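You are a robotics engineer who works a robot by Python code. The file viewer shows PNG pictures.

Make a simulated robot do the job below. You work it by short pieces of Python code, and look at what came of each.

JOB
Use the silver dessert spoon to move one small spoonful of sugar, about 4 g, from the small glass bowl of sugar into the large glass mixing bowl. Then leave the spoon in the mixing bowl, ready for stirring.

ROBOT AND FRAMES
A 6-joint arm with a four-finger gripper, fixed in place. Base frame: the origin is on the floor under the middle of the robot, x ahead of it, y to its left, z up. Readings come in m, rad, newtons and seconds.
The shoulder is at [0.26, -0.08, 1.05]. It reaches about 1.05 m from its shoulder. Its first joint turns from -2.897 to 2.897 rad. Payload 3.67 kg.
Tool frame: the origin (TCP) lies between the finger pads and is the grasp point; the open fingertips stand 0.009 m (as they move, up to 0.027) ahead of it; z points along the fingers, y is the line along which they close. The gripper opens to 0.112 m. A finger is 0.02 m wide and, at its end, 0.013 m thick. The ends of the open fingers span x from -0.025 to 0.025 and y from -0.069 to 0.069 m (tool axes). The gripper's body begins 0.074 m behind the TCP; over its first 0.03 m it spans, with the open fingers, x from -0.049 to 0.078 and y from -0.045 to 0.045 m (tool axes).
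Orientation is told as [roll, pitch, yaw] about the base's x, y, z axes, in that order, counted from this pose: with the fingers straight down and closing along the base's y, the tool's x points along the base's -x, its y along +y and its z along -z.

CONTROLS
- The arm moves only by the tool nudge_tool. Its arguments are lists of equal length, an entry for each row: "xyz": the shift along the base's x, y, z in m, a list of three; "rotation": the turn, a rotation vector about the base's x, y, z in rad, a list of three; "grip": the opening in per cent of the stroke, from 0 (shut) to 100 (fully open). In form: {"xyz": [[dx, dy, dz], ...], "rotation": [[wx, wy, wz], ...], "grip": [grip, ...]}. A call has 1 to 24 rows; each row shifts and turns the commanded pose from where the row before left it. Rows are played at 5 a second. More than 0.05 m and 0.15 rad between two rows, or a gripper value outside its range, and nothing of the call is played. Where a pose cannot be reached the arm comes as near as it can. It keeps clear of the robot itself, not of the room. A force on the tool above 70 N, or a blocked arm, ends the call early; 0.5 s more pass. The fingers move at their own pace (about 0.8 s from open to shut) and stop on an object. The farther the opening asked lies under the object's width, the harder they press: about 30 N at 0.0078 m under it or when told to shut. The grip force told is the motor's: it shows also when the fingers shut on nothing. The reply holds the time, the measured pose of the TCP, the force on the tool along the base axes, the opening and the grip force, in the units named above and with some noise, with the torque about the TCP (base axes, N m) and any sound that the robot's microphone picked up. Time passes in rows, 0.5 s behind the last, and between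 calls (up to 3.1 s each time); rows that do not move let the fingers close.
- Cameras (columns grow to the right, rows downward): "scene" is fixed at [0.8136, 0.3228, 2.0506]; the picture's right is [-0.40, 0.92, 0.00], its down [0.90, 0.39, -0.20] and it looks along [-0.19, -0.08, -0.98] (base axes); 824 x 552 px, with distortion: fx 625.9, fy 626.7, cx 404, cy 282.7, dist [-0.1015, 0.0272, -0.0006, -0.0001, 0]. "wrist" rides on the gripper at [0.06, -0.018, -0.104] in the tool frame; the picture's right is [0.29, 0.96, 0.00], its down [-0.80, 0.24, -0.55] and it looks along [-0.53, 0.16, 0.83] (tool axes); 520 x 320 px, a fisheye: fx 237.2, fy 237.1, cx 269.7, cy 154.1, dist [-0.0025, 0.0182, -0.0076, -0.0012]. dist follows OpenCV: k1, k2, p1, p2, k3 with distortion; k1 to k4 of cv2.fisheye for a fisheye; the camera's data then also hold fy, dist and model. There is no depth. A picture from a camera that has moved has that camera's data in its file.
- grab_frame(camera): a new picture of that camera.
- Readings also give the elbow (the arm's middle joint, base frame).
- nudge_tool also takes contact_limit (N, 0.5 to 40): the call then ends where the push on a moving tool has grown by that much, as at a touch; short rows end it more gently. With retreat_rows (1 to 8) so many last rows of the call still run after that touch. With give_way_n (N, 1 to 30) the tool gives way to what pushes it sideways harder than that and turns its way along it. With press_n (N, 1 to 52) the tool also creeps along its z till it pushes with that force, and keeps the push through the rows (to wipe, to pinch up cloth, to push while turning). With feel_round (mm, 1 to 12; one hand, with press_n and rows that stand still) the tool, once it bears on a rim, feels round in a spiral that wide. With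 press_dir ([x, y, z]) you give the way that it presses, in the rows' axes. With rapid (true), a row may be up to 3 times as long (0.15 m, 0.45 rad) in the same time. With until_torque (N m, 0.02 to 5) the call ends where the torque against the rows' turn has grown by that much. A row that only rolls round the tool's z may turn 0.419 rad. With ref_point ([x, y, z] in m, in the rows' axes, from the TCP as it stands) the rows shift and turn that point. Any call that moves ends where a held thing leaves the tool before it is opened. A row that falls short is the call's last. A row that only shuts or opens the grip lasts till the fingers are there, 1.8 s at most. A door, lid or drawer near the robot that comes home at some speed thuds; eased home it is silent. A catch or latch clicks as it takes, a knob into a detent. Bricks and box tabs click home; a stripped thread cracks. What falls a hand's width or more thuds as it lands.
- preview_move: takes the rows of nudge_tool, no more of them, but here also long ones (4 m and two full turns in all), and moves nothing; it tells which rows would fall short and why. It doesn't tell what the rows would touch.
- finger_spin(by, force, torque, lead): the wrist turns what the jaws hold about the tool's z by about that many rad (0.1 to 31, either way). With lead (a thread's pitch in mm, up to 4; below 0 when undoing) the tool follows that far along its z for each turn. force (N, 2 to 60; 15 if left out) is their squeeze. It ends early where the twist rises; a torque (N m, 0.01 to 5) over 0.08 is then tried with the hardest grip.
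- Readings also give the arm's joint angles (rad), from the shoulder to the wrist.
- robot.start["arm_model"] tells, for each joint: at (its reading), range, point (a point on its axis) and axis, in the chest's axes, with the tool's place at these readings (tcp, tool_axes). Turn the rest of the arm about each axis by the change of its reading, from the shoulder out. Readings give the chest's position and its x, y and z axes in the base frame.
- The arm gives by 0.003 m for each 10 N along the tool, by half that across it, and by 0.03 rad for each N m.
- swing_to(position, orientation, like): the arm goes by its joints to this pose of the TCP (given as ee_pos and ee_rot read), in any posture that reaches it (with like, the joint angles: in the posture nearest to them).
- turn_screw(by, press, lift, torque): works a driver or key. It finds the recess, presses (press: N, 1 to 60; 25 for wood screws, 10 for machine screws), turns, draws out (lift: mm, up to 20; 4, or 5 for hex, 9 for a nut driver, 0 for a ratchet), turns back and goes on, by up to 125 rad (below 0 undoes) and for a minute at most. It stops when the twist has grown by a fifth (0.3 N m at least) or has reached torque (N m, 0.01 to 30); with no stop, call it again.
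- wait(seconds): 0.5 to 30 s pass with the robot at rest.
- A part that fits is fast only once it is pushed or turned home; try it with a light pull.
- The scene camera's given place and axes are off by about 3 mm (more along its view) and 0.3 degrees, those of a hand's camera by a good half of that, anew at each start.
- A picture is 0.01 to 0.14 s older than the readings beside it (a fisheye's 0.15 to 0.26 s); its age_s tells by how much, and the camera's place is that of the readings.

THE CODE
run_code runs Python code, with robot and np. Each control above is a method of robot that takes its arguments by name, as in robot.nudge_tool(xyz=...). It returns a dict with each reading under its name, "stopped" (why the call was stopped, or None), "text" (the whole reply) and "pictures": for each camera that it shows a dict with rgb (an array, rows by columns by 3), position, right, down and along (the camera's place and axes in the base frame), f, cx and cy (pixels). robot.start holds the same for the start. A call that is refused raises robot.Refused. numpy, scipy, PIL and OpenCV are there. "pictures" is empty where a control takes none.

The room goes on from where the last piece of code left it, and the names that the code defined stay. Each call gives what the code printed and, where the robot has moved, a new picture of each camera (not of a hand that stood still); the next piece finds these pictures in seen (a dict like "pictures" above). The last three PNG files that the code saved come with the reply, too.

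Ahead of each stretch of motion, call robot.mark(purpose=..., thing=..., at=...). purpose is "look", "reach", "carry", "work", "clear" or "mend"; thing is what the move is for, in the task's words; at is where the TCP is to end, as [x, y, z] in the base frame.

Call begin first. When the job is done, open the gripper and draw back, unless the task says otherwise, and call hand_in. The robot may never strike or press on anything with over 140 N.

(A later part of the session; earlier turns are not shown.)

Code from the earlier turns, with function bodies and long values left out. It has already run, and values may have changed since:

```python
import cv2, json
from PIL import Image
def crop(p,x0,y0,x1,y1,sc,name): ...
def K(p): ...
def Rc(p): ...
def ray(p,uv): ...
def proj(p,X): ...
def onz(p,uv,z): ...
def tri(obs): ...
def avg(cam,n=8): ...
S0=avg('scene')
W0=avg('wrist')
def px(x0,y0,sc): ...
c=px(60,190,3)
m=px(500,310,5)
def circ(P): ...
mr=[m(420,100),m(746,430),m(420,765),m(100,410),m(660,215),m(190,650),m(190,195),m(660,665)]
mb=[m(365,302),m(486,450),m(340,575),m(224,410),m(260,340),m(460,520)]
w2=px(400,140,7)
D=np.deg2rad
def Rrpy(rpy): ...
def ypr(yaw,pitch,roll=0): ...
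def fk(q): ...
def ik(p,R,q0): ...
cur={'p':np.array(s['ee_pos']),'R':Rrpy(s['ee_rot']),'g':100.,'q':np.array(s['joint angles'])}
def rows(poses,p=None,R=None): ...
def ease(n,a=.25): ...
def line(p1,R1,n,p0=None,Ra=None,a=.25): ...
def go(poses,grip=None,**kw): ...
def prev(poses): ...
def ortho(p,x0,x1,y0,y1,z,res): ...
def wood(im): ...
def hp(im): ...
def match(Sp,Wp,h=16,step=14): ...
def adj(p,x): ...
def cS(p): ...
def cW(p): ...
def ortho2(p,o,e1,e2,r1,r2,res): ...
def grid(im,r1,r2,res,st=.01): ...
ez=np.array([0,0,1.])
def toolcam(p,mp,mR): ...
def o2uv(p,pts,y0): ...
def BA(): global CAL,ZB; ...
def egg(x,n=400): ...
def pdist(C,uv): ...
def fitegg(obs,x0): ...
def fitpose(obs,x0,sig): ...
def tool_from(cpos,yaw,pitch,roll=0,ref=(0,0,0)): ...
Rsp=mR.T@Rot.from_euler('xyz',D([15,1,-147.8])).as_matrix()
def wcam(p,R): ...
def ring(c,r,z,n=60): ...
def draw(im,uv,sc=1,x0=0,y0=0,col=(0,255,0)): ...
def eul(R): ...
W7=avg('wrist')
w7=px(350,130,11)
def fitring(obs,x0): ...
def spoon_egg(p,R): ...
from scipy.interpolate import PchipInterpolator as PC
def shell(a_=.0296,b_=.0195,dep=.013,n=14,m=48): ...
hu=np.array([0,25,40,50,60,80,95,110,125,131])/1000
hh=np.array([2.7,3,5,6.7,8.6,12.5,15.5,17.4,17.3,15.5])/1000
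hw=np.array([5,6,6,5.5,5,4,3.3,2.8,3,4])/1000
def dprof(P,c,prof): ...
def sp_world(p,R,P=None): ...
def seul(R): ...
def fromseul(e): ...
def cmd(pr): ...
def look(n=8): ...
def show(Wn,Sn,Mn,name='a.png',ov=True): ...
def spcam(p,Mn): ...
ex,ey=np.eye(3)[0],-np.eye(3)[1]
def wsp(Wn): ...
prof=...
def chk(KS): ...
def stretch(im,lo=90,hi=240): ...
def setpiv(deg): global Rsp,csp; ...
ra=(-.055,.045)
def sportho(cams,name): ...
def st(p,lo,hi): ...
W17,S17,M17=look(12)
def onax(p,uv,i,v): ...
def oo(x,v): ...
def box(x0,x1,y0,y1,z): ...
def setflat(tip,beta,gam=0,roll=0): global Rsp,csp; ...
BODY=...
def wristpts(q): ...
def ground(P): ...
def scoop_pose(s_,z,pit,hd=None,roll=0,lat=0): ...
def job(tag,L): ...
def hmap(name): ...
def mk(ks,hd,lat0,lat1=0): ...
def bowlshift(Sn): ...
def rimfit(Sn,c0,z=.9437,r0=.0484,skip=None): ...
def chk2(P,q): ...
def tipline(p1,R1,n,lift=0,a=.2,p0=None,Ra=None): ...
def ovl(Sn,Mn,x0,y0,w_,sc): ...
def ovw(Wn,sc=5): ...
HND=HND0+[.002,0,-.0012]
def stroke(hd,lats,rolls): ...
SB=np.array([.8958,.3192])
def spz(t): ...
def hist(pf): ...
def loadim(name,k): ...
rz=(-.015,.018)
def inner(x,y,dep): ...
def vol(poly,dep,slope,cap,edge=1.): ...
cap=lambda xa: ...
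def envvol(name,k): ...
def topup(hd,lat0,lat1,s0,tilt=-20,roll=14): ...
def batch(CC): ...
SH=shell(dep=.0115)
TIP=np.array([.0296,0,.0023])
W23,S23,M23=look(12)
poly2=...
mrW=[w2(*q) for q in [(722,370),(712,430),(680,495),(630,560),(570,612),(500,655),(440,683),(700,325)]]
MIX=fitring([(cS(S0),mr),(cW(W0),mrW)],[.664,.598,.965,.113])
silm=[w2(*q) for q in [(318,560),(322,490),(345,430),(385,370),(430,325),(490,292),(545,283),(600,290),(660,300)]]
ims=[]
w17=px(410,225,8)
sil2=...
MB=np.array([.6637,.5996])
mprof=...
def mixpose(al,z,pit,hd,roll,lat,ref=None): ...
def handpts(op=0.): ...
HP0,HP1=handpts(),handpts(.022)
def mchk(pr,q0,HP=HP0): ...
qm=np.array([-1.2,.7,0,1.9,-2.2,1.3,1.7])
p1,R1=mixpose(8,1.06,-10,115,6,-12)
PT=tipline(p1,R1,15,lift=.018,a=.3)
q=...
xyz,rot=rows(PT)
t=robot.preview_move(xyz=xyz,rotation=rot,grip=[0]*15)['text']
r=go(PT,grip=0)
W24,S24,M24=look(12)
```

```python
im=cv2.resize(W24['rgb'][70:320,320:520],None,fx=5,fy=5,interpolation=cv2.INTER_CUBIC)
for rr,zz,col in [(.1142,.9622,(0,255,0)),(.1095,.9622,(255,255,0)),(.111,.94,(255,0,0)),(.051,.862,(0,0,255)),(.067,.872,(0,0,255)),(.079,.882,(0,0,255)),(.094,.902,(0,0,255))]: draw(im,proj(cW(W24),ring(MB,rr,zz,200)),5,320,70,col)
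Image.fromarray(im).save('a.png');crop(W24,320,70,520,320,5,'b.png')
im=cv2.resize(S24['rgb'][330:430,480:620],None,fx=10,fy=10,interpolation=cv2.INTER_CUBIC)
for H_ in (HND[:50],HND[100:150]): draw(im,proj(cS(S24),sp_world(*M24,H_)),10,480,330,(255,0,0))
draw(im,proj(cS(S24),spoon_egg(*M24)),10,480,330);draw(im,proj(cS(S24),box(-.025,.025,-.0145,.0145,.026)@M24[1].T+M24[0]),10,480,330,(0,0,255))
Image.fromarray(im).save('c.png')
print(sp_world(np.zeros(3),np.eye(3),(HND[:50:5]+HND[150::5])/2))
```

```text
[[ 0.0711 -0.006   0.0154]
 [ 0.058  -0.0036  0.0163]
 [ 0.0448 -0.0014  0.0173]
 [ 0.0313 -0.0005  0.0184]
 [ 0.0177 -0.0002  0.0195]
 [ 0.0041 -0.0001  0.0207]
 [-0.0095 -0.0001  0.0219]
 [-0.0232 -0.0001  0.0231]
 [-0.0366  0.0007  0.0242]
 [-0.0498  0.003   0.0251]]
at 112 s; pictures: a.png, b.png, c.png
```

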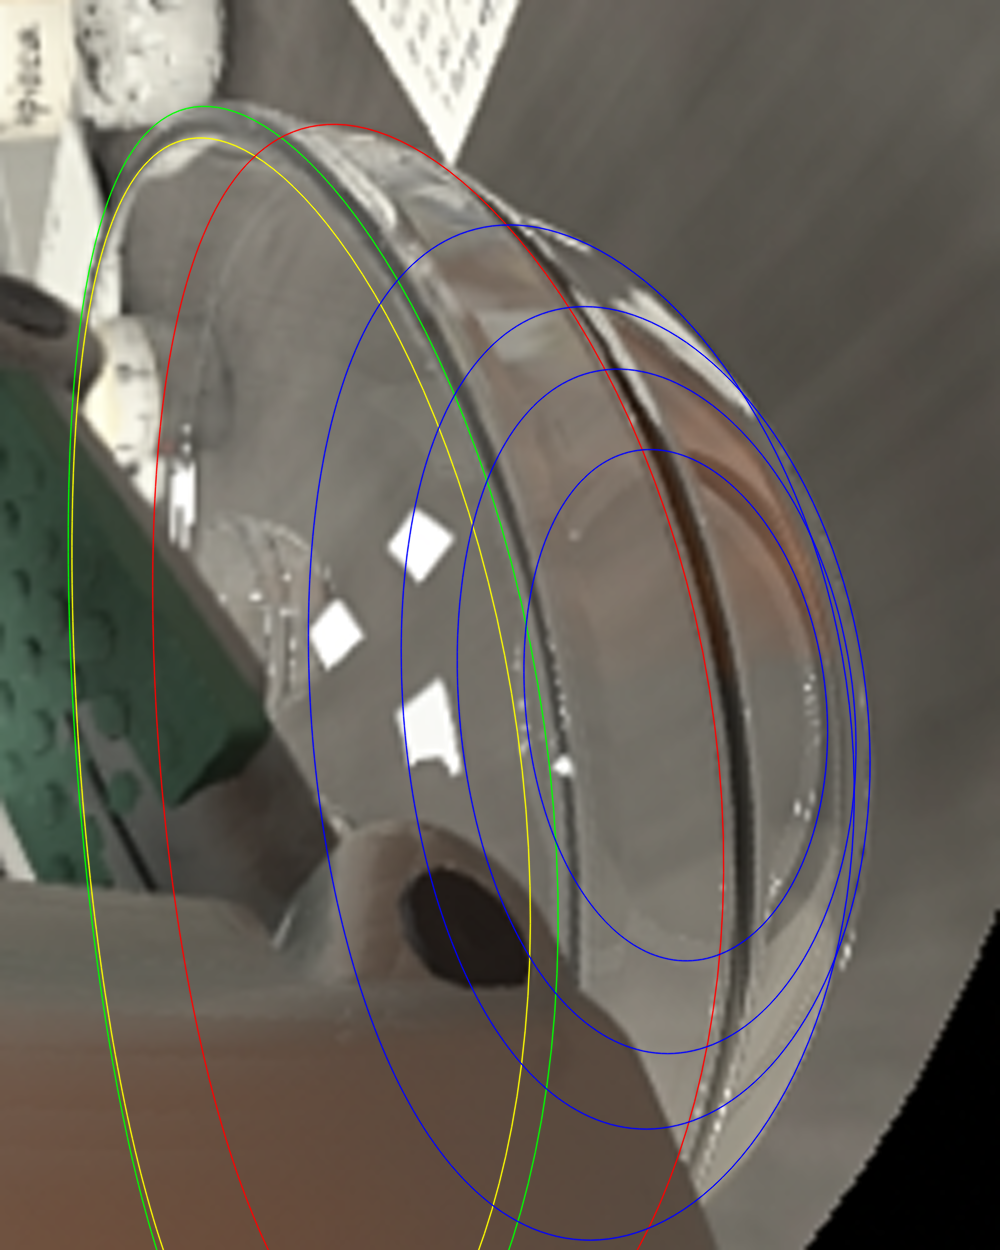

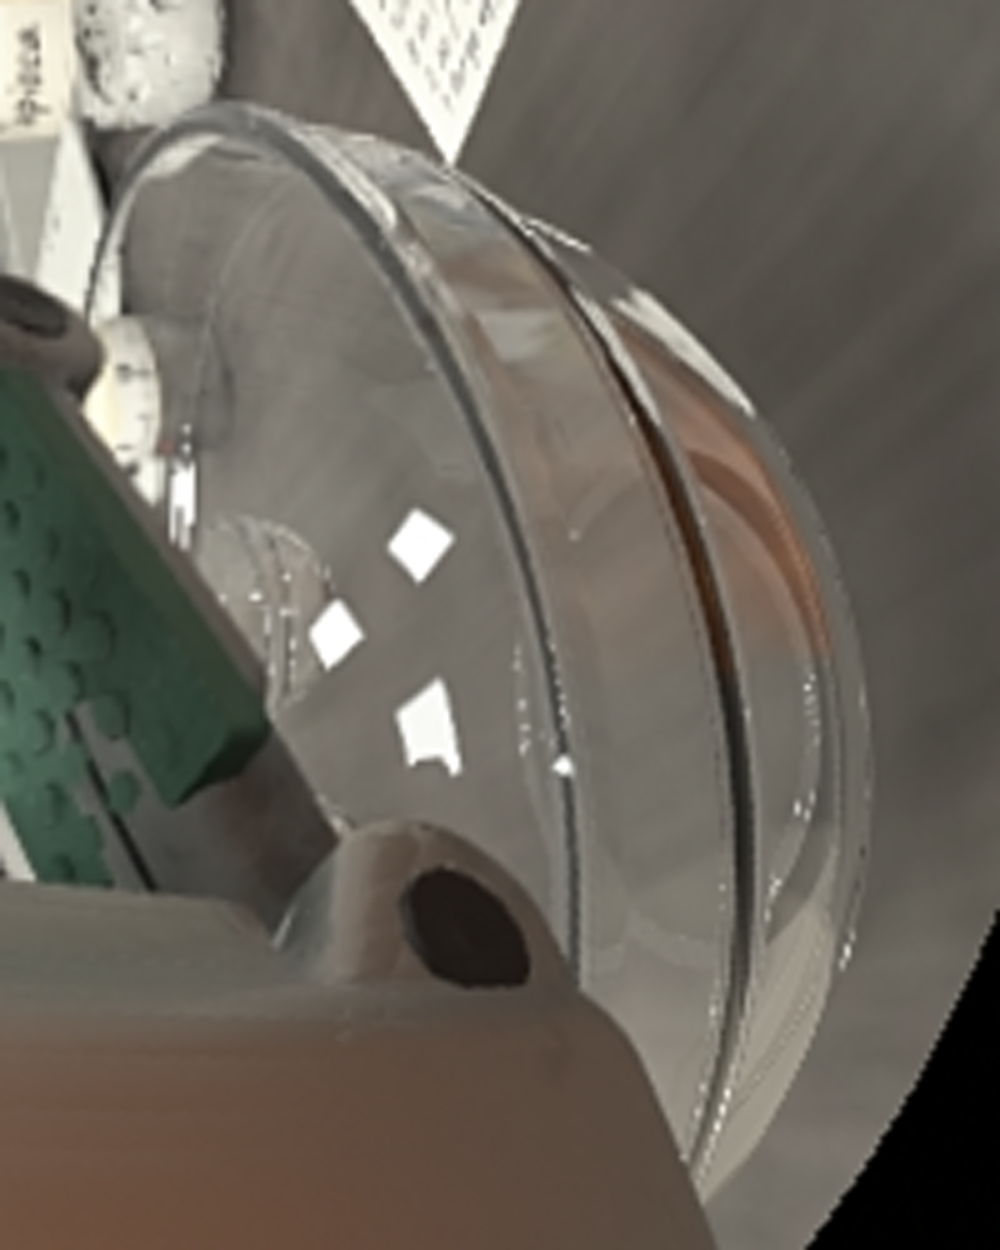

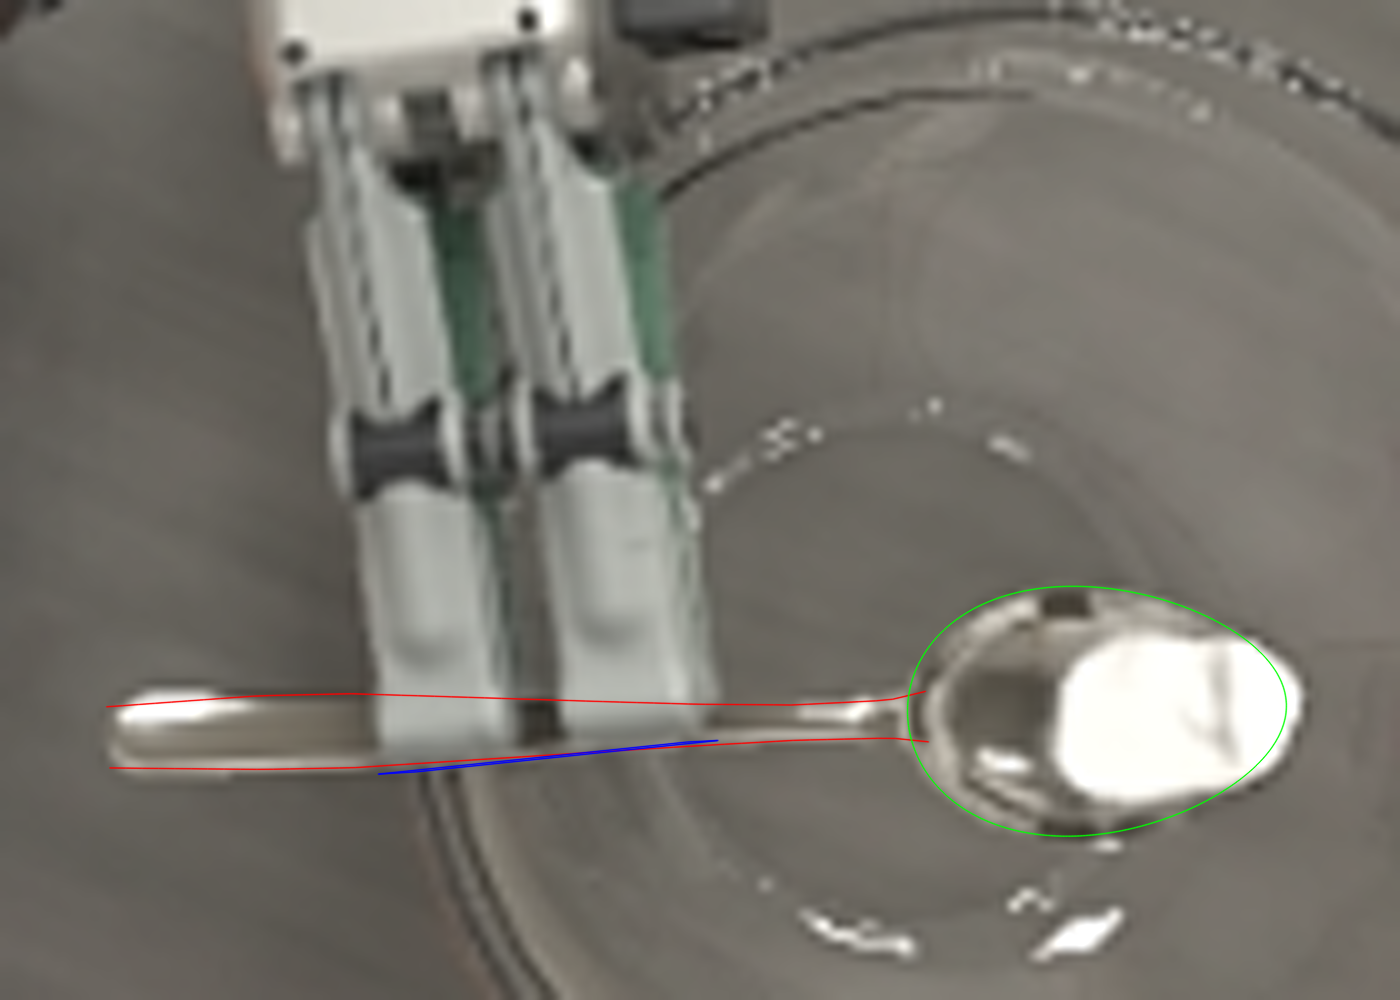

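```python
from scipy.optimize import brentq
mprof=np.array([(0,.867),(.046,.867),(.053,.8688),(.064,.875),(.076,.885),(.085,.894),(.0905,.904),(.095,.913),(.099,.923),(.104,.94),(.1085,.9585),(.1105,.9613),(.113,.9613),(.1145,.959),(.1146,.9),(.3,.9)])
uu=np.linspace(0,.131,132);hz=np.interp(uu,hu,hh)-.014+(uu-.1595)*np.tan(D(1.5))-.0012+np.interp(uu,[0,.03],[.0022,.0006])*(uu<.06);ww=np.interp(uu,hu,hw)
HF=np.vstack([np.c_[uu-.1575,sg*ww,hz-dz] for sg,dz in ((-1,.0018),(1,.0018),(0,.0027),(-.6,.0025),(.6,.0025))])
def rest(al,hd,roll,lat,gap=0,gap2=0):
    def zf(pit): return brentq(lambda z:dprof(sp_world(*mixpose(al,z,pit,hd,roll,lat),SH),MB,mprof).min()-gap,.85,.93)
    pit=brentq(lambda pit:dprof(sp_world(*mixpose(al,zf(pit),pit,hd,roll,lat),HF),MB,mprof).min()-gap2,24,60,xtol=.02);return (al,zf(pit),pit,hd,roll,lat)
for al in (15,25,35):
    k=rest(al,120,0,0);print('level',np.round(k,4),sp_world(*mixpose(*k),np.array([[-.05,0,0]]))[0,2].round(4))
    for roll in (55,65,75):
        for lat in (0,-12):
            k=rest(al,120,roll,lat);p,R=mixpose(*k)
            print(np.round(k,4),['%.1f'%(dprof(handpts(o)@R.T+p,MB,mprof).min()*1e3) for o in (0,.008,.014)],'end r %.0f z %.3f'%(np.linalg.norm(sp_world(p,R,HF[264:265])[0,:2]-MB)*1e3,sp_world(p,R,HF[264:265])[0,2]),'com',sp_world(p,R,np.array([[-.05,0,0]]))[0,2].round(4))
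```

```text
level [ 15.       0.8674  43.7361 120.       0.       0.    ] 0.9208
[ 15.       0.8698  41.8636 120.      55.       0.    ] ['-1.0', '-3.1', '-4.8'] end r 133 z 0.986 com 0.9219
[ 15.       0.8698  41.6718 120.      55.     -12.    ] ['0.1', '-1.7', '-3.2'] end r 132 z 0.986 com 0.9217
[ 15.       0.8704  40.8554 120.      65.       0.    ] ['-0.4', '-2.3', '-3.7'] end r 133 z 0.987 com 0.9218
[ 15.       0.8705  40.6964 120.      65.     -12.    ] ['1.2', '-0.3', '-1.5'] end r 132 z 0.986 com 0.9216
[ 15.       0.871   39.8284 120.      75.       0.    ] ['0.6', '-0.9', '-2.2'] end r 133 z 0.987 com 0.9215
[ 15.       0.8711  39.5994 120.      75.     -12.    ] ['2.4', '1.3', '0.4'] end r 133 z 0.986 com 0.9213
level [ 25.       0.8676  41.5367 120.       0.       0.    ] 0.9187
[ 25.       0.8701  39.6159 120.      55.       0.    ] ['0.8', '0.8', '0.8'] end r 127 z 0.981 com 0.9198
[ 25.       0.8701  39.4441 120.      55.     -12.    ] ['5.9', '4.1', '2.6'] end r 127 z 0.980 com 0.9197
[ 25.       0.8709  38.6044 120.      65.       0.    ] ['5.3', '3.4', '1.9'] end r 128 z 0.981 com 0.9198
[ 25.       0.8709  38.4305 120.      65.     -12.    ] ['7.0', '5.5', '4.2'] end r 127 z 0.981 com 0.9196
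[ 25.       0.8715  37.5706 120.      75.       0.    ] ['6.3', '4.7', '3.5'] end r 128 z 0.982 com 0.9195
[ 25.       0.8715  37.3257 120.      75.     -12.    ] ['8.2', '7.1', '6.1'] end r 127 z 0.981 com 0.9193
level [ 35.       0.8679  39.1797 120.       0.       0.    ] 0.9164
[ 35.       0.8705  37.256  120.      55.       0.    ] ['0.3', '0.3', '0.3'] end r 122 z 0.975 com 0.9176
[ 35.       0.8705  37.0516 120.      55.     -12.    ] ['8.3', '8.3', '8.3'] end r 121 z 0.974 com 0.9174
[ 35.       0.8713  36.2686 120.      65.       0.    ] ['10.8', '8.9', '7.4'] end r 122 z 0.975 com 0.9176
[ 35.       0.8714  36.0773 120.      65.     -12.    ] ['12.6', '11.1', '9.9'] end r 121 z 0.975 com 0.9174
[ 35.       0.8719  35.267  120.      75.       0.    ] ['11.7', '10.1', '8.9'] end r 122 z 0.976 com 0.9174
[ 35.       0.872   35.0108 120.      75.     -12.    ] ['13.9', '12.7', '11.8'] end r 121 z 0.975 com 0.9172
at 112 s; pictures: none, as the robot has not moved
```

```python
KT=[(0,(8,1.06,-10,115,6,-12)),(1,(8.5,1.053,-8,115.2,6.5,-12)),(3,(10,1.02,3,116,10,-13)),(6,(11,.962,23,118,22,-16)),(9,(7,.915,40,121,40,-18)),(12,(3,.896,47,124,61,-19)),(15,(2,.894,47,126,81,-19)),(17,(2,.894,47,127,87,-19))]
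SC=PC([k[0] for k in KT],np.array([k[1] for k in KT]))
PT=[mixpose(*SC(t)) for t in range(1,18)];q=cur['q']
mprof=np.vstack([mprof[:-2],[(.1146,.957),(.111,.94)]])
for k in PT[::2]: q=mchk(k,q)
xyz,rot=rows(PT);mx=np.linalg.norm(rot,axis=1).max();t=robot.preview_move(xyz=xyz,rotation=rot,grip=[0]*17)['text'];print(t,mx)
assert 'every row' in t and mx<.15 and min(np.abs(dprof(HP0@R.T+p,MB,mprof)).min() for p,R in PT)>.01
robot.mark(purpose="work",thing="sugar into the large glass mixing bowl",at=PT[-1][0].tolist())
r=go(PT,grip=0)
W25,S25,M25=look(8)
crop(S25,500,310,680,480,6,'a.png');crop(W25,140,100,380,260,6,'b.png')
```

```text
[-0.99  0.71  0.    2.05 -2.62  1.24  1.74] 0.0 shell 99.8 hnd 57.0 hand 23 wrist 125 gnd 82 tilt 10 [0.7   0.499 1.026]
[-0.98  0.69  0.    2.05 -2.63  1.15  1.55] 0.0 shell 82.6 hnd 50.8 hand 19 wrist 128 gnd 78 tilt 10 [0.702 0.498 1.017]
[-1.    0.67  0.    2.02 -2.52  0.99  1.25] 0.0 shell 66.6 hnd 40.5 hand 13 wrist 131 gnd 85 tilt 24 [0.703 0.503 1.008]
[-1.07  0.66  0.    1.95 -2.22  0.85  0.83] 0.0 shell 59.3 hnd 31.3 hand 12 wrist 126 gnd 99 tilt 39 [0.702 0.514 1.   ]
[-1.16  0.71  0.    1.8  -1.75  0.84  0.32] 0.0 shell 46.0 hnd 26.5 hand 15 wrist 117 gnd 111 tilt 54 [0.7   0.527 0.993]
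[-1.23  0.8   0.    1.56 -1.3   0.97 -0.13] 0.0 shell 30.3 hnd 26.6 hand 17 wrist 105 gnd 118 tilt 66 [0.699 0.538 0.99 ]
[-1.25  0.93  0.    1.24 -0.96  1.19 -0.46] 0.0 shell 25.3 hnd 27.3 hand 19 wrist 103 gnd 129 tilt 75 [0.701 0.544 0.991]
[-1.24  1.1   0.    0.83 -0.77  1.48 -0.68] 0.0 shell 24.1 hnd 29.1 hand 24 wrist 106 gnd 140 tilt 84 [0.704 0.549 0.993]
[-1.23  1.28  0.    0.44 -0.72  1.7  -0.84] 0.0 shell 24.1 hnd 30.6 hand 26 wrist 107 gnd 145 tilt 88 [0.706 0.552 0.994]
every row is in reach 0.14520705471742842
clock: 116.5
ee_pos: [0.7045, 0.5529, 0.9948]
ee_rot: [-0.342, 0.703, 1.948]
force: [0.3, -0.4, -0.6]
wrist_torque: [-0.01, -0.02, 0.0]
grip_width: 0.0029
grasp_force: 26.6
joint angles: [-1.23, 1.232, 0.0, 0.527, -0.717, 1.667, -0.81]
elbow: [0.3981, 0.3087, 1.153]
joints allow a turn about the tool's z of: [3.84, -2.094]
chest position: [0.2615, 0.0028, 1.048]
chest axes: [[1.0, 0.0, -0.0014], [0.0, 1.0, -0.0018], [0.0014, 0.0018, 1.0]]
err [-0.0014  0.0009  0.001 ] [-0.0019  0.0013  0.0022]
at 116 s; pictures: scene, wrist, a.png, b.png
```

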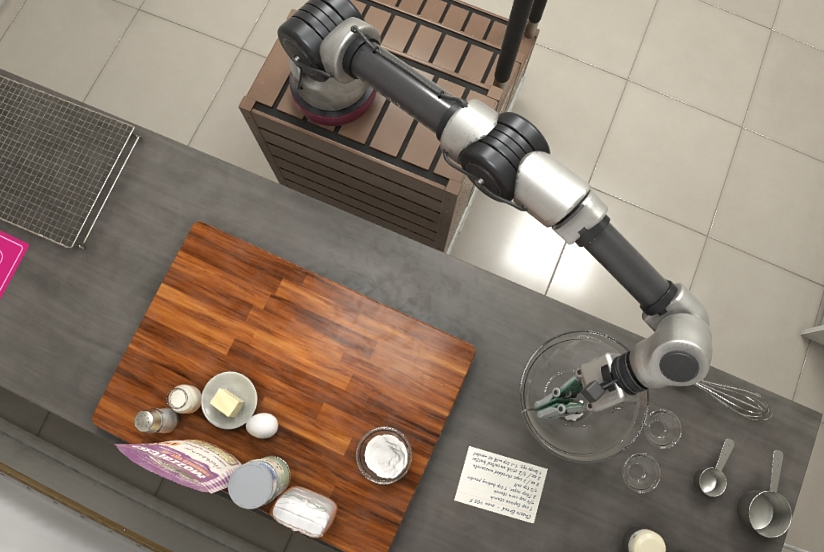

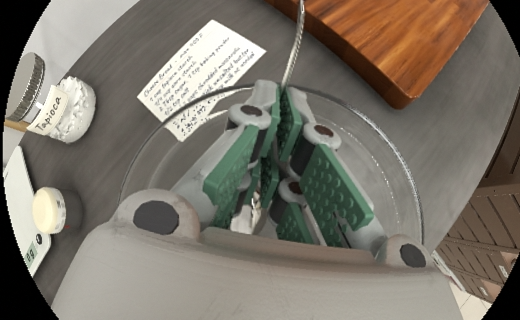

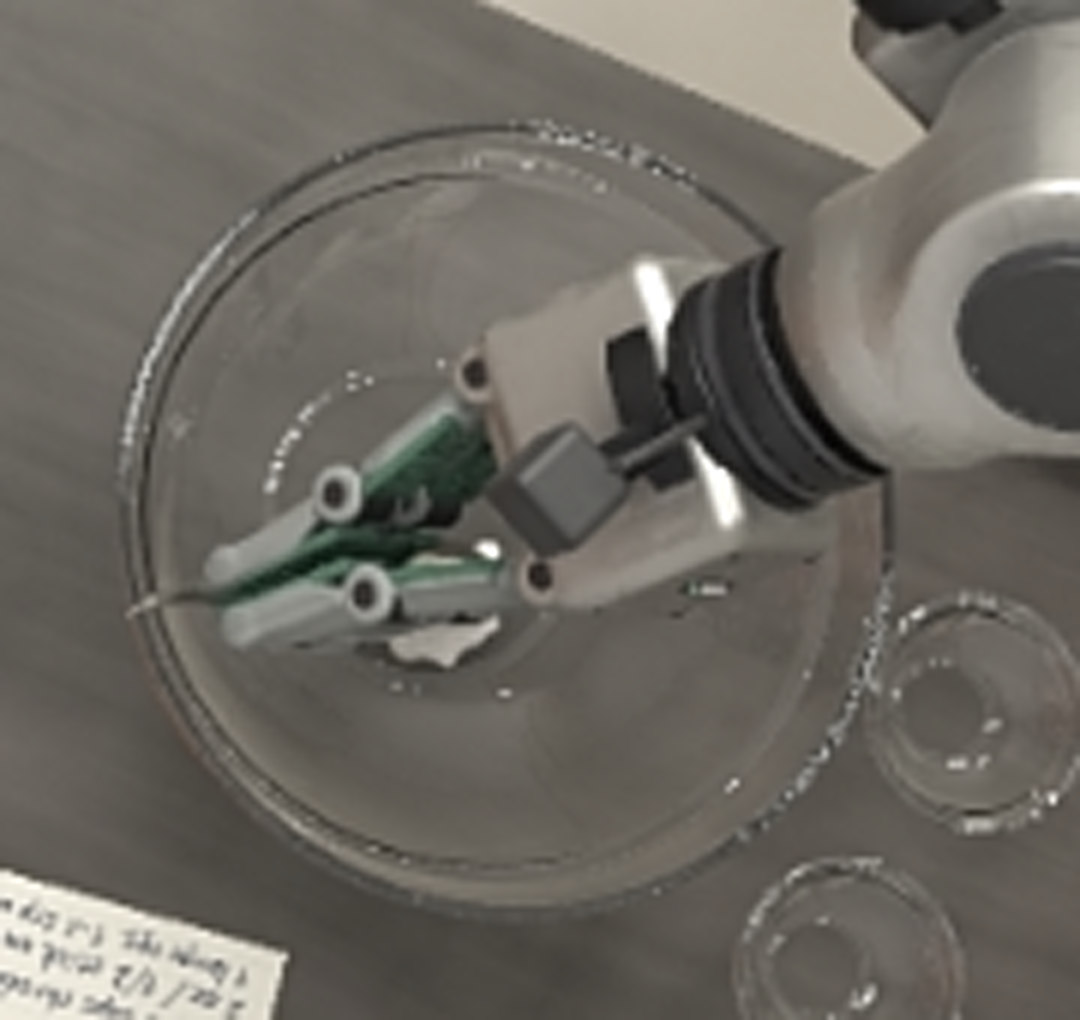

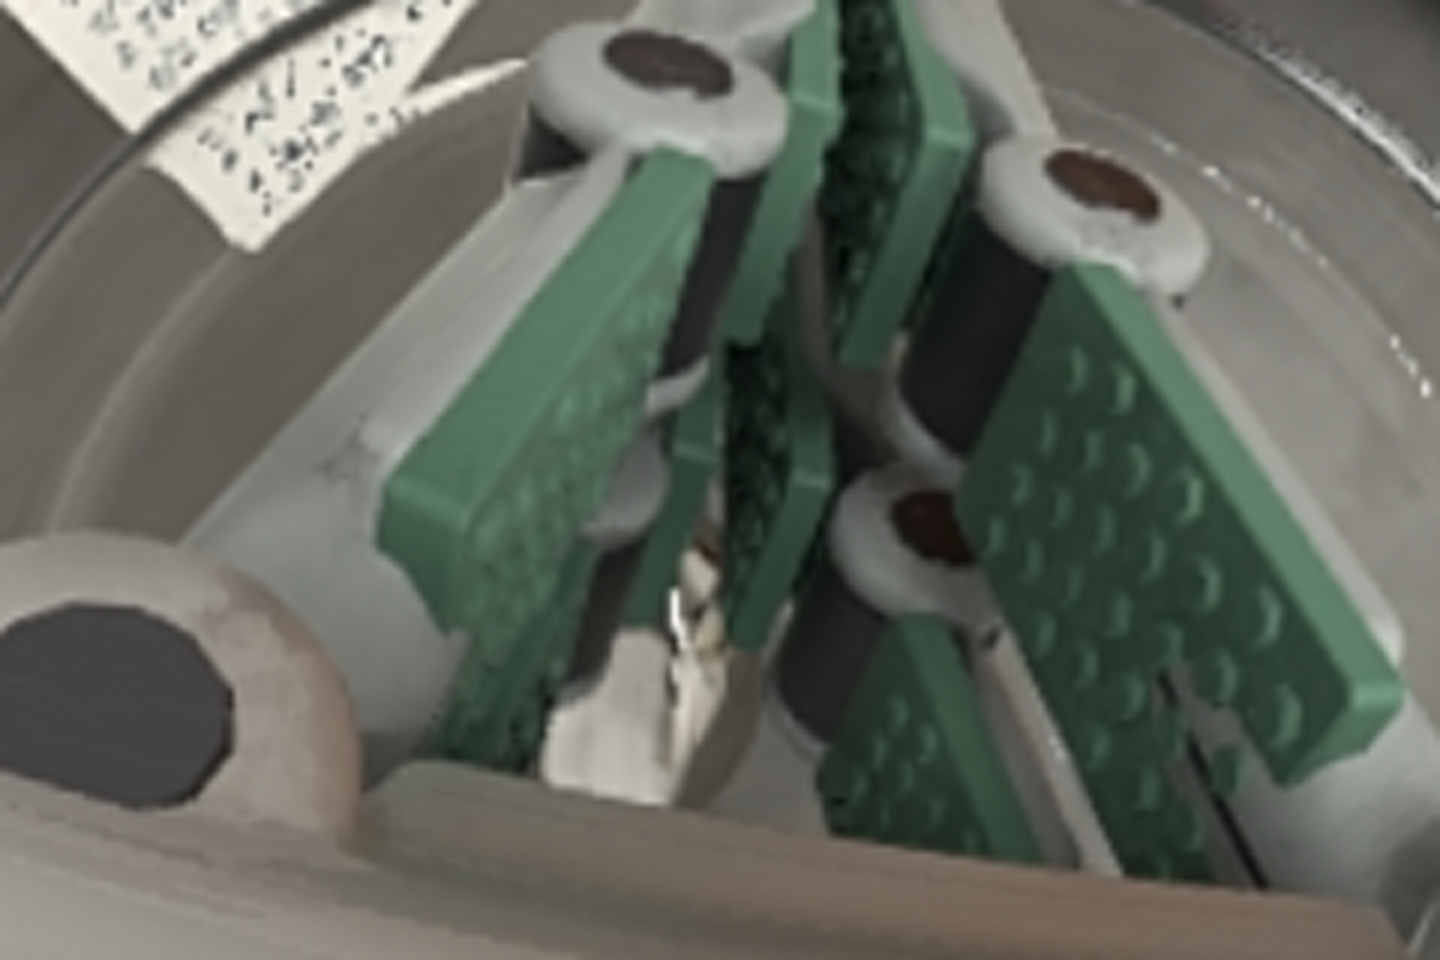

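```python
mprof_c=mprof;mprof=np.vstack([mprof_c[:-2],[(.1146,.9),(.3,.9)]])
kR=rest(29,127,62,-3,0,.0005);pR,RR=mixpose(*kR);print(kR,pR,['%.1f'%(dprof(handpts(o)@RR.T+pR,MB,mprof).min()*1e3) for o in (0,.008,.012)])
mprof=mprof_c
OFF=np.array([-.0012,.001,.0003]);pR=pR-OFF
PT=tipline(pR+[0,0,.006],RR,6,lift=.002,a=.3);q=cur['q']
for k in PT: q=mchk((k[0]+OFF,k[1]),q)
robot.mark(purpose="carry",thing="silver dessert spoon",at=pR.tolist())
r=go(PT,grip=0)
assert not r['stopped'] and abs(r['grip_width']-.0029)<.0005 and np.linalg.norm(r['force'])<2.5
r=go([(pR+[0,0,.006-.001*k],RR) for k in range(1,10)],grip=0,contact_limit=1.5)
W26,S26,M26=look(8)
print(sp_world(*M26,TIP[None]),cur['mp']-pR-OFF);mchk(M26,cur['q'],handpts(.011))
crop(S26,500,310,680,480,6,'a.png');crop(W26,160,0,400,260,4,'b.png')
```

```text
(29, 0.8708024505018991, 38.11011792999463, 127, 62, -3) [0.6828 0.544  0.9531] ['8.1', '6.2', '5.2']
[-1.23  1.19  0.    0.63 -0.72  1.6  -0.77] 0.0 shell 23.6 hnd 30.8 hand 26 wrist 109 gnd 143 tilt 87 [0.703 0.552 0.992]
[-1.24  1.05  0.    0.92 -0.75  1.4  -0.65] 0.0 shell 20.9 hnd 26.9 hand 20 wrist 109 gnd 137 tilt 83 [0.698 0.55  0.987]
[-1.25  0.95  0.    1.15 -0.83  1.21 -0.53] 0.0 shell 17.1 hnd 20.9 hand 14 wrist 109 gnd 127 tilt 78 [0.693 0.548 0.979]
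[-1.25  0.88  0.    1.34 -0.93  1.05 -0.4 ] 0.0 shell 12.2 hnd 13.6 hand 11 wrist 108 gnd 115 tilt 74 [0.688 0.546 0.97 ]
[-1.24  0.83  0.    1.48 -1.06  0.92 -0.26] 0.0 shell 7.6 hnd 6.7 hand 10 wrist 105 gnd 104 tilt 70 [0.684 0.544 0.962]
[-1.24  0.82  0.    1.52 -1.11  0.89 -0.21] 0.0 shell 6.0 hnd 4.4 hand 10 wrist 104 gnd 101 tilt 68 [0.683 0.544 0.959]
clock: 118.1
ee_pos: [0.6814, 0.5437, 0.9593]
ee_rot: [-0.682, 0.481, 2.055]
force: [0.3, 0.5, -0.7]
wrist_torque: [-0.01, -0.04, -0.02]
grip_width: 0.0029
grasp_force: 26.2
joint angles: [-1.237, 0.81, 0.0, 1.534, -1.112, 0.885, -0.202]
elbow: [0.3694, 0.2358, 1.3119]
joints allow a turn about the tool's z of: [3.142, -2.793]
chest position: [0.2614, 0.0025, 1.048]
chest axes: [[1.0, 0.0, -0.0013], [0.0, 1.0, -0.0014], [0.0013, 0.0014, 1.0]]
err [-0.0026  0.0007  0.0005] [ 0.0005 -0.0001  0.0029]
clock: 119.8
ee_pos: [0.6828, 0.5449, 0.9553]
ee_rot: [-0.684, 0.481, 2.055]
force: [-0.3, -0.3, 0.1]
wrist_torque: [0.0, -0.01, 0.02]
grip_width: 0.0029
grasp_force: 25.4
joint angles: [-1.237, 0.815, 0.0, 1.534, -1.117, 0.883, -0.197]
elbow: [0.3681, 0.2399, 1.3124]
joints allow a turn about the tool's z of: [3.142, -2.793]
chest position: [0.2614, 0.0025, 1.048]
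chest axes: [[1.0, 0.0, -0.0013], [0.0, 1.0, -0.0014], [0.0013, 0.0014, 1.0]]
stopped in row 5: the force on the tool changed by as much as was asked; the commanded pose now lies on the row's line, as far along as the tool got
err [0. 0. 0.] [0. 0. 0.]
[[0.6485 0.6254 0.873 ]] [0.     0.0009 0.0022]
[-1.24  0.83  0.    1.52 -1.12  0.88 -0.2 ] 0.0 shell 2.2 hnd 1.9 hand 7 wrist 101 gnd 97 tilt 68 [0.683 0.545 0.955]
at 120 s; pictures: scene, wrist, a.png, b.png
```

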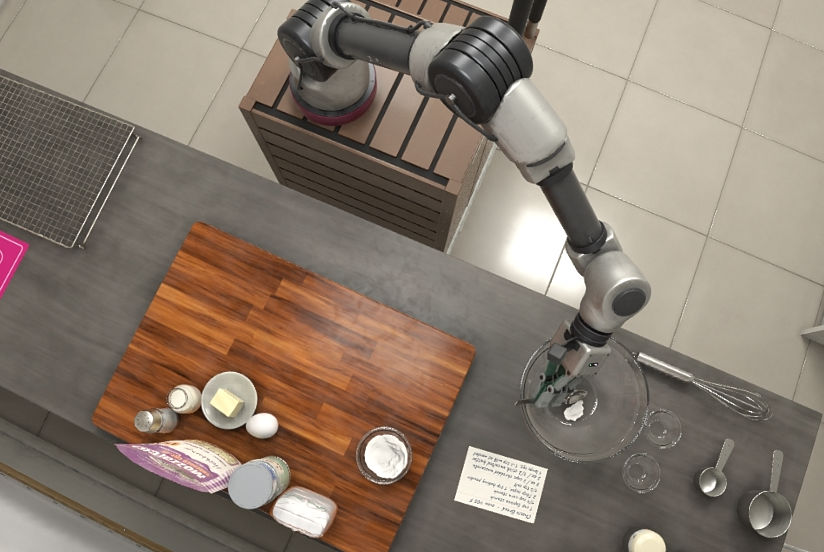

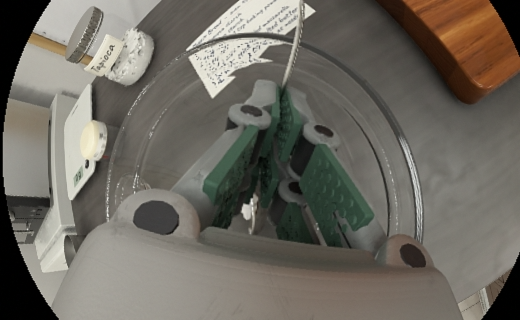

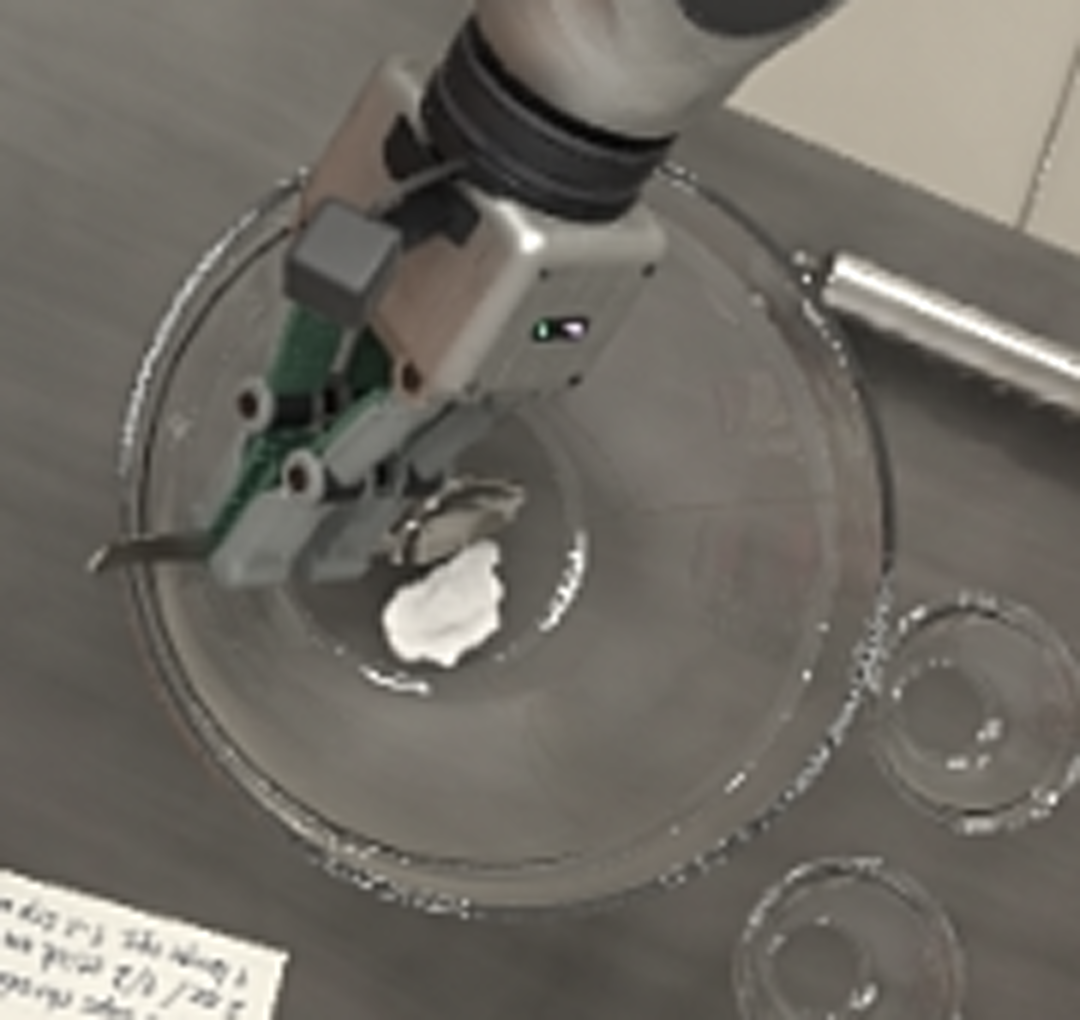

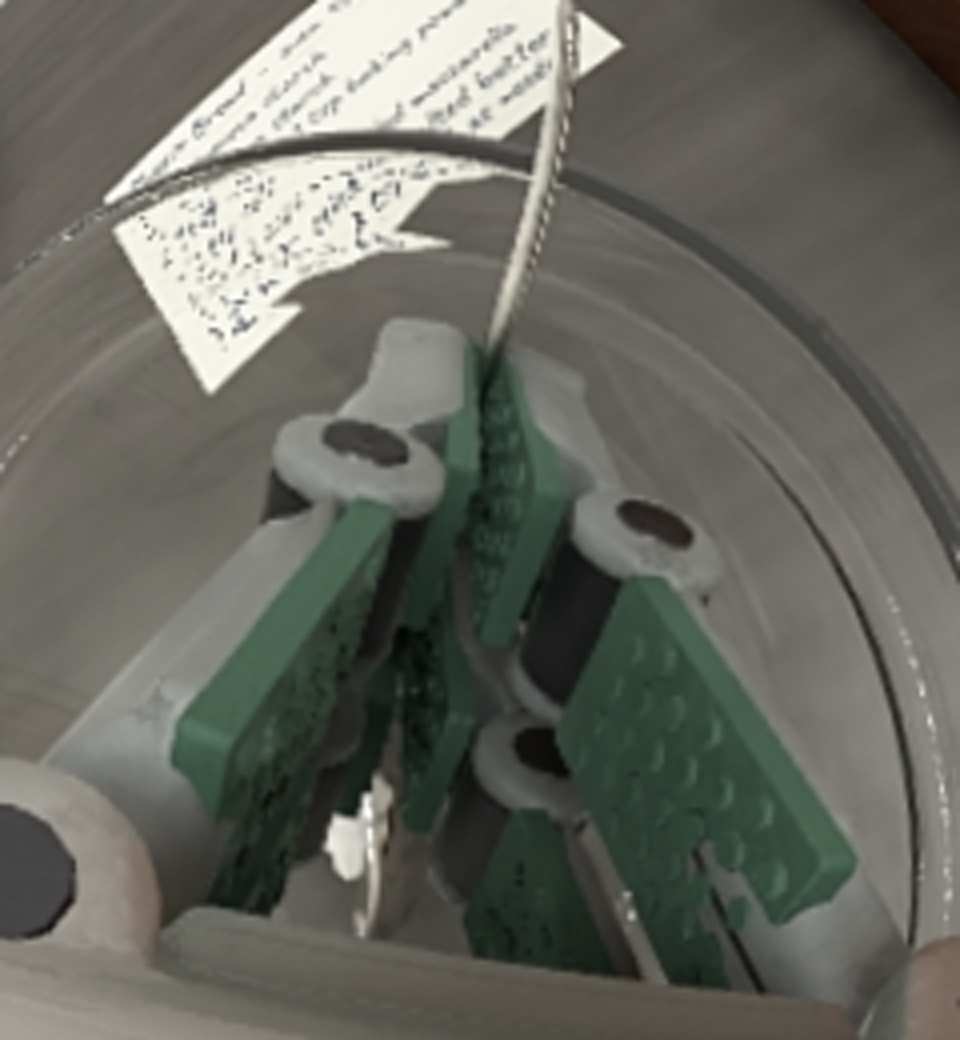

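```python
p0=cur['p'].copy();R_=cur['R'].copy();zt=R_[:,2];print(zt)
dist=[0,0,0,.003,.008,.015,.025,.04,.06,.085,.11,.13,.14]
upw=[0,0,0,0,0,0,.002,.006,.014,.026,.04,.052,.058]
PT=[(p0-zt*d_+[0,0,u_],R_) for d_,u_ in zip(dist,upw)];gs=[12,17,17,17,18,20,24,32,45,60,75,90,100]
q=cur['q']
for k,g_ in list(zip(PT,gs))[2:9]: q=mchk(k,q,handpts(g_*.00112-.003))
xyz,rot=rows(PT);t=robot.preview_move(xyz=xyz,rotation=rot,grip=gs)['text'];print(t,PT[-1][0],ik(*PT[-1],q))
```

```text
[ 0.7262 -0.0232 -0.6871]
[-1.24  0.83  0.    1.52 -1.12  0.88 -0.2 ] 0.0 shell 2.2 hnd 1.9 hand 6 wrist 101 gnd 97 tilt 68 [0.683 0.545 0.955]
[-1.24  0.82  0.    1.52 -1.11  0.88 -0.2 ] 0.0 shell 4.3 hnd 4.1 hand 7 wrist 104 gnd 99 tilt 68 [0.681 0.545 0.957]
[-1.24  0.81  0.    1.53 -1.11  0.89 -0.2 ] 0.0 shell 7.7 hnd 7.8 hand 9 wrist 109 gnd 102 tilt 68 [0.677 0.545 0.961]
[-1.25  0.81  0.    1.53 -1.1   0.9  -0.21] 0.0 shell 12.5 hnd 13.1 hand 11 wrist 115 gnd 107 tilt 68 [0.672 0.545 0.966]
[-1.26  0.79  0.    1.53 -1.09  0.91 -0.22] 0.0 shell 21.4 hnd 22.2 hand 14 wrist 126 gnd 116 tilt 68 [0.665 0.545 0.974]
[-1.28  0.77  0.    1.54 -1.07  0.93 -0.23] 0.0 shell 32.1 hnd 36.2 hand 16 wrist 144 gnd 130 tilt 68 [0.654 0.546 0.989]
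[-1.31  0.73  0.    1.54 -1.04  0.96 -0.26] 0.0 shell 32.9 hnd 55.7 hand 24 wrist 169 gnd 152 tilt 68 [0.639 0.546 1.011]
every row is in reach [0.5811 0.5482 1.1095] (array([-1.4026,  0.6118,  0.    ,  1.4727, -0.9174,  1.1329, -0.3812]), np.float64(1.4014683594430119e-14))
at 120 s; pictures: scene, wrist
```

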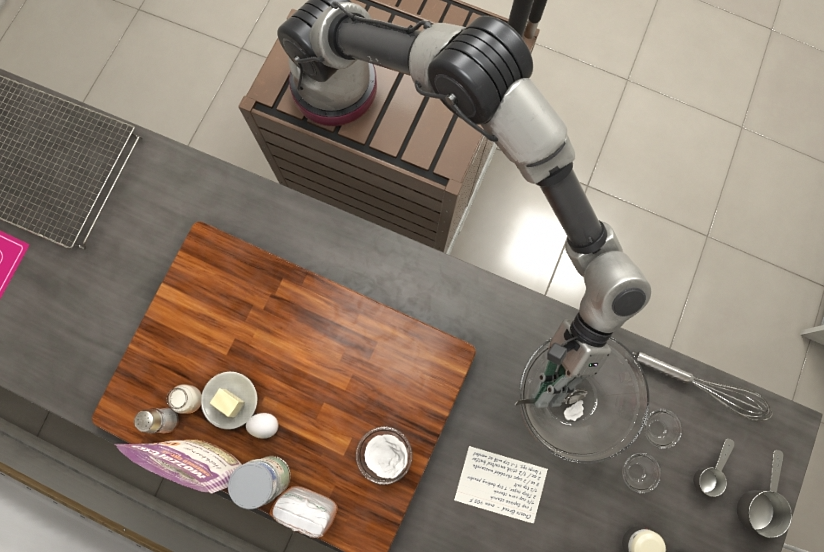

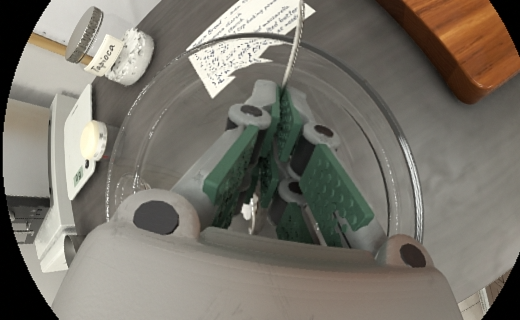

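```python
robot.mark(purpose="clear",thing="silver dessert spoon",at=PT[-1][0].tolist())
r=go([PT[0]]+PT,grip=[12,16]+gs[1:])
W27,S27,M27=look(8)
crop(S27,500,310,680,480,6,'a.png');crop(W27,140,20,420,260,4.5,'b.png')
d=np.clip(np.abs(S27['rgb'].astype(int)-S0['rgb'])*4,0,255).astype(np.uint8);crop(d,0,150,824,552,1.9,'c.png')
```

```text
clock: 123.9
ee_pos: [0.5817, 0.5471, 1.1112]
ee_rot: [-0.678, 0.48, 2.061]
force: [0.3, -0.3, 0.2]
wrist_torque: [0.0, 0.02, 0.01]
grip_width: 0.1114
grasp_force: 0.1
joint angles: [-1.403, 0.599, 0.0, 1.484, -0.913, 1.133, -0.386]
elbow: [0.3029, 0.1852, 1.377]
joints allow a turn about the tool's z of: [3.316, -2.618]
chest position: [0.2612, 0.0023, 1.048]
chest axes: [[1.0, -0.0001, -0.0012], [0.0001, 1.0, -0.0013], [0.0012, 0.0013, 1.0]]
err [ 0.0006 -0.0011  0.0017] [-0.0016  0.0052  0.0032]
at 124 s; pictures: scene, wrist, a.png, b.png, c.png
```

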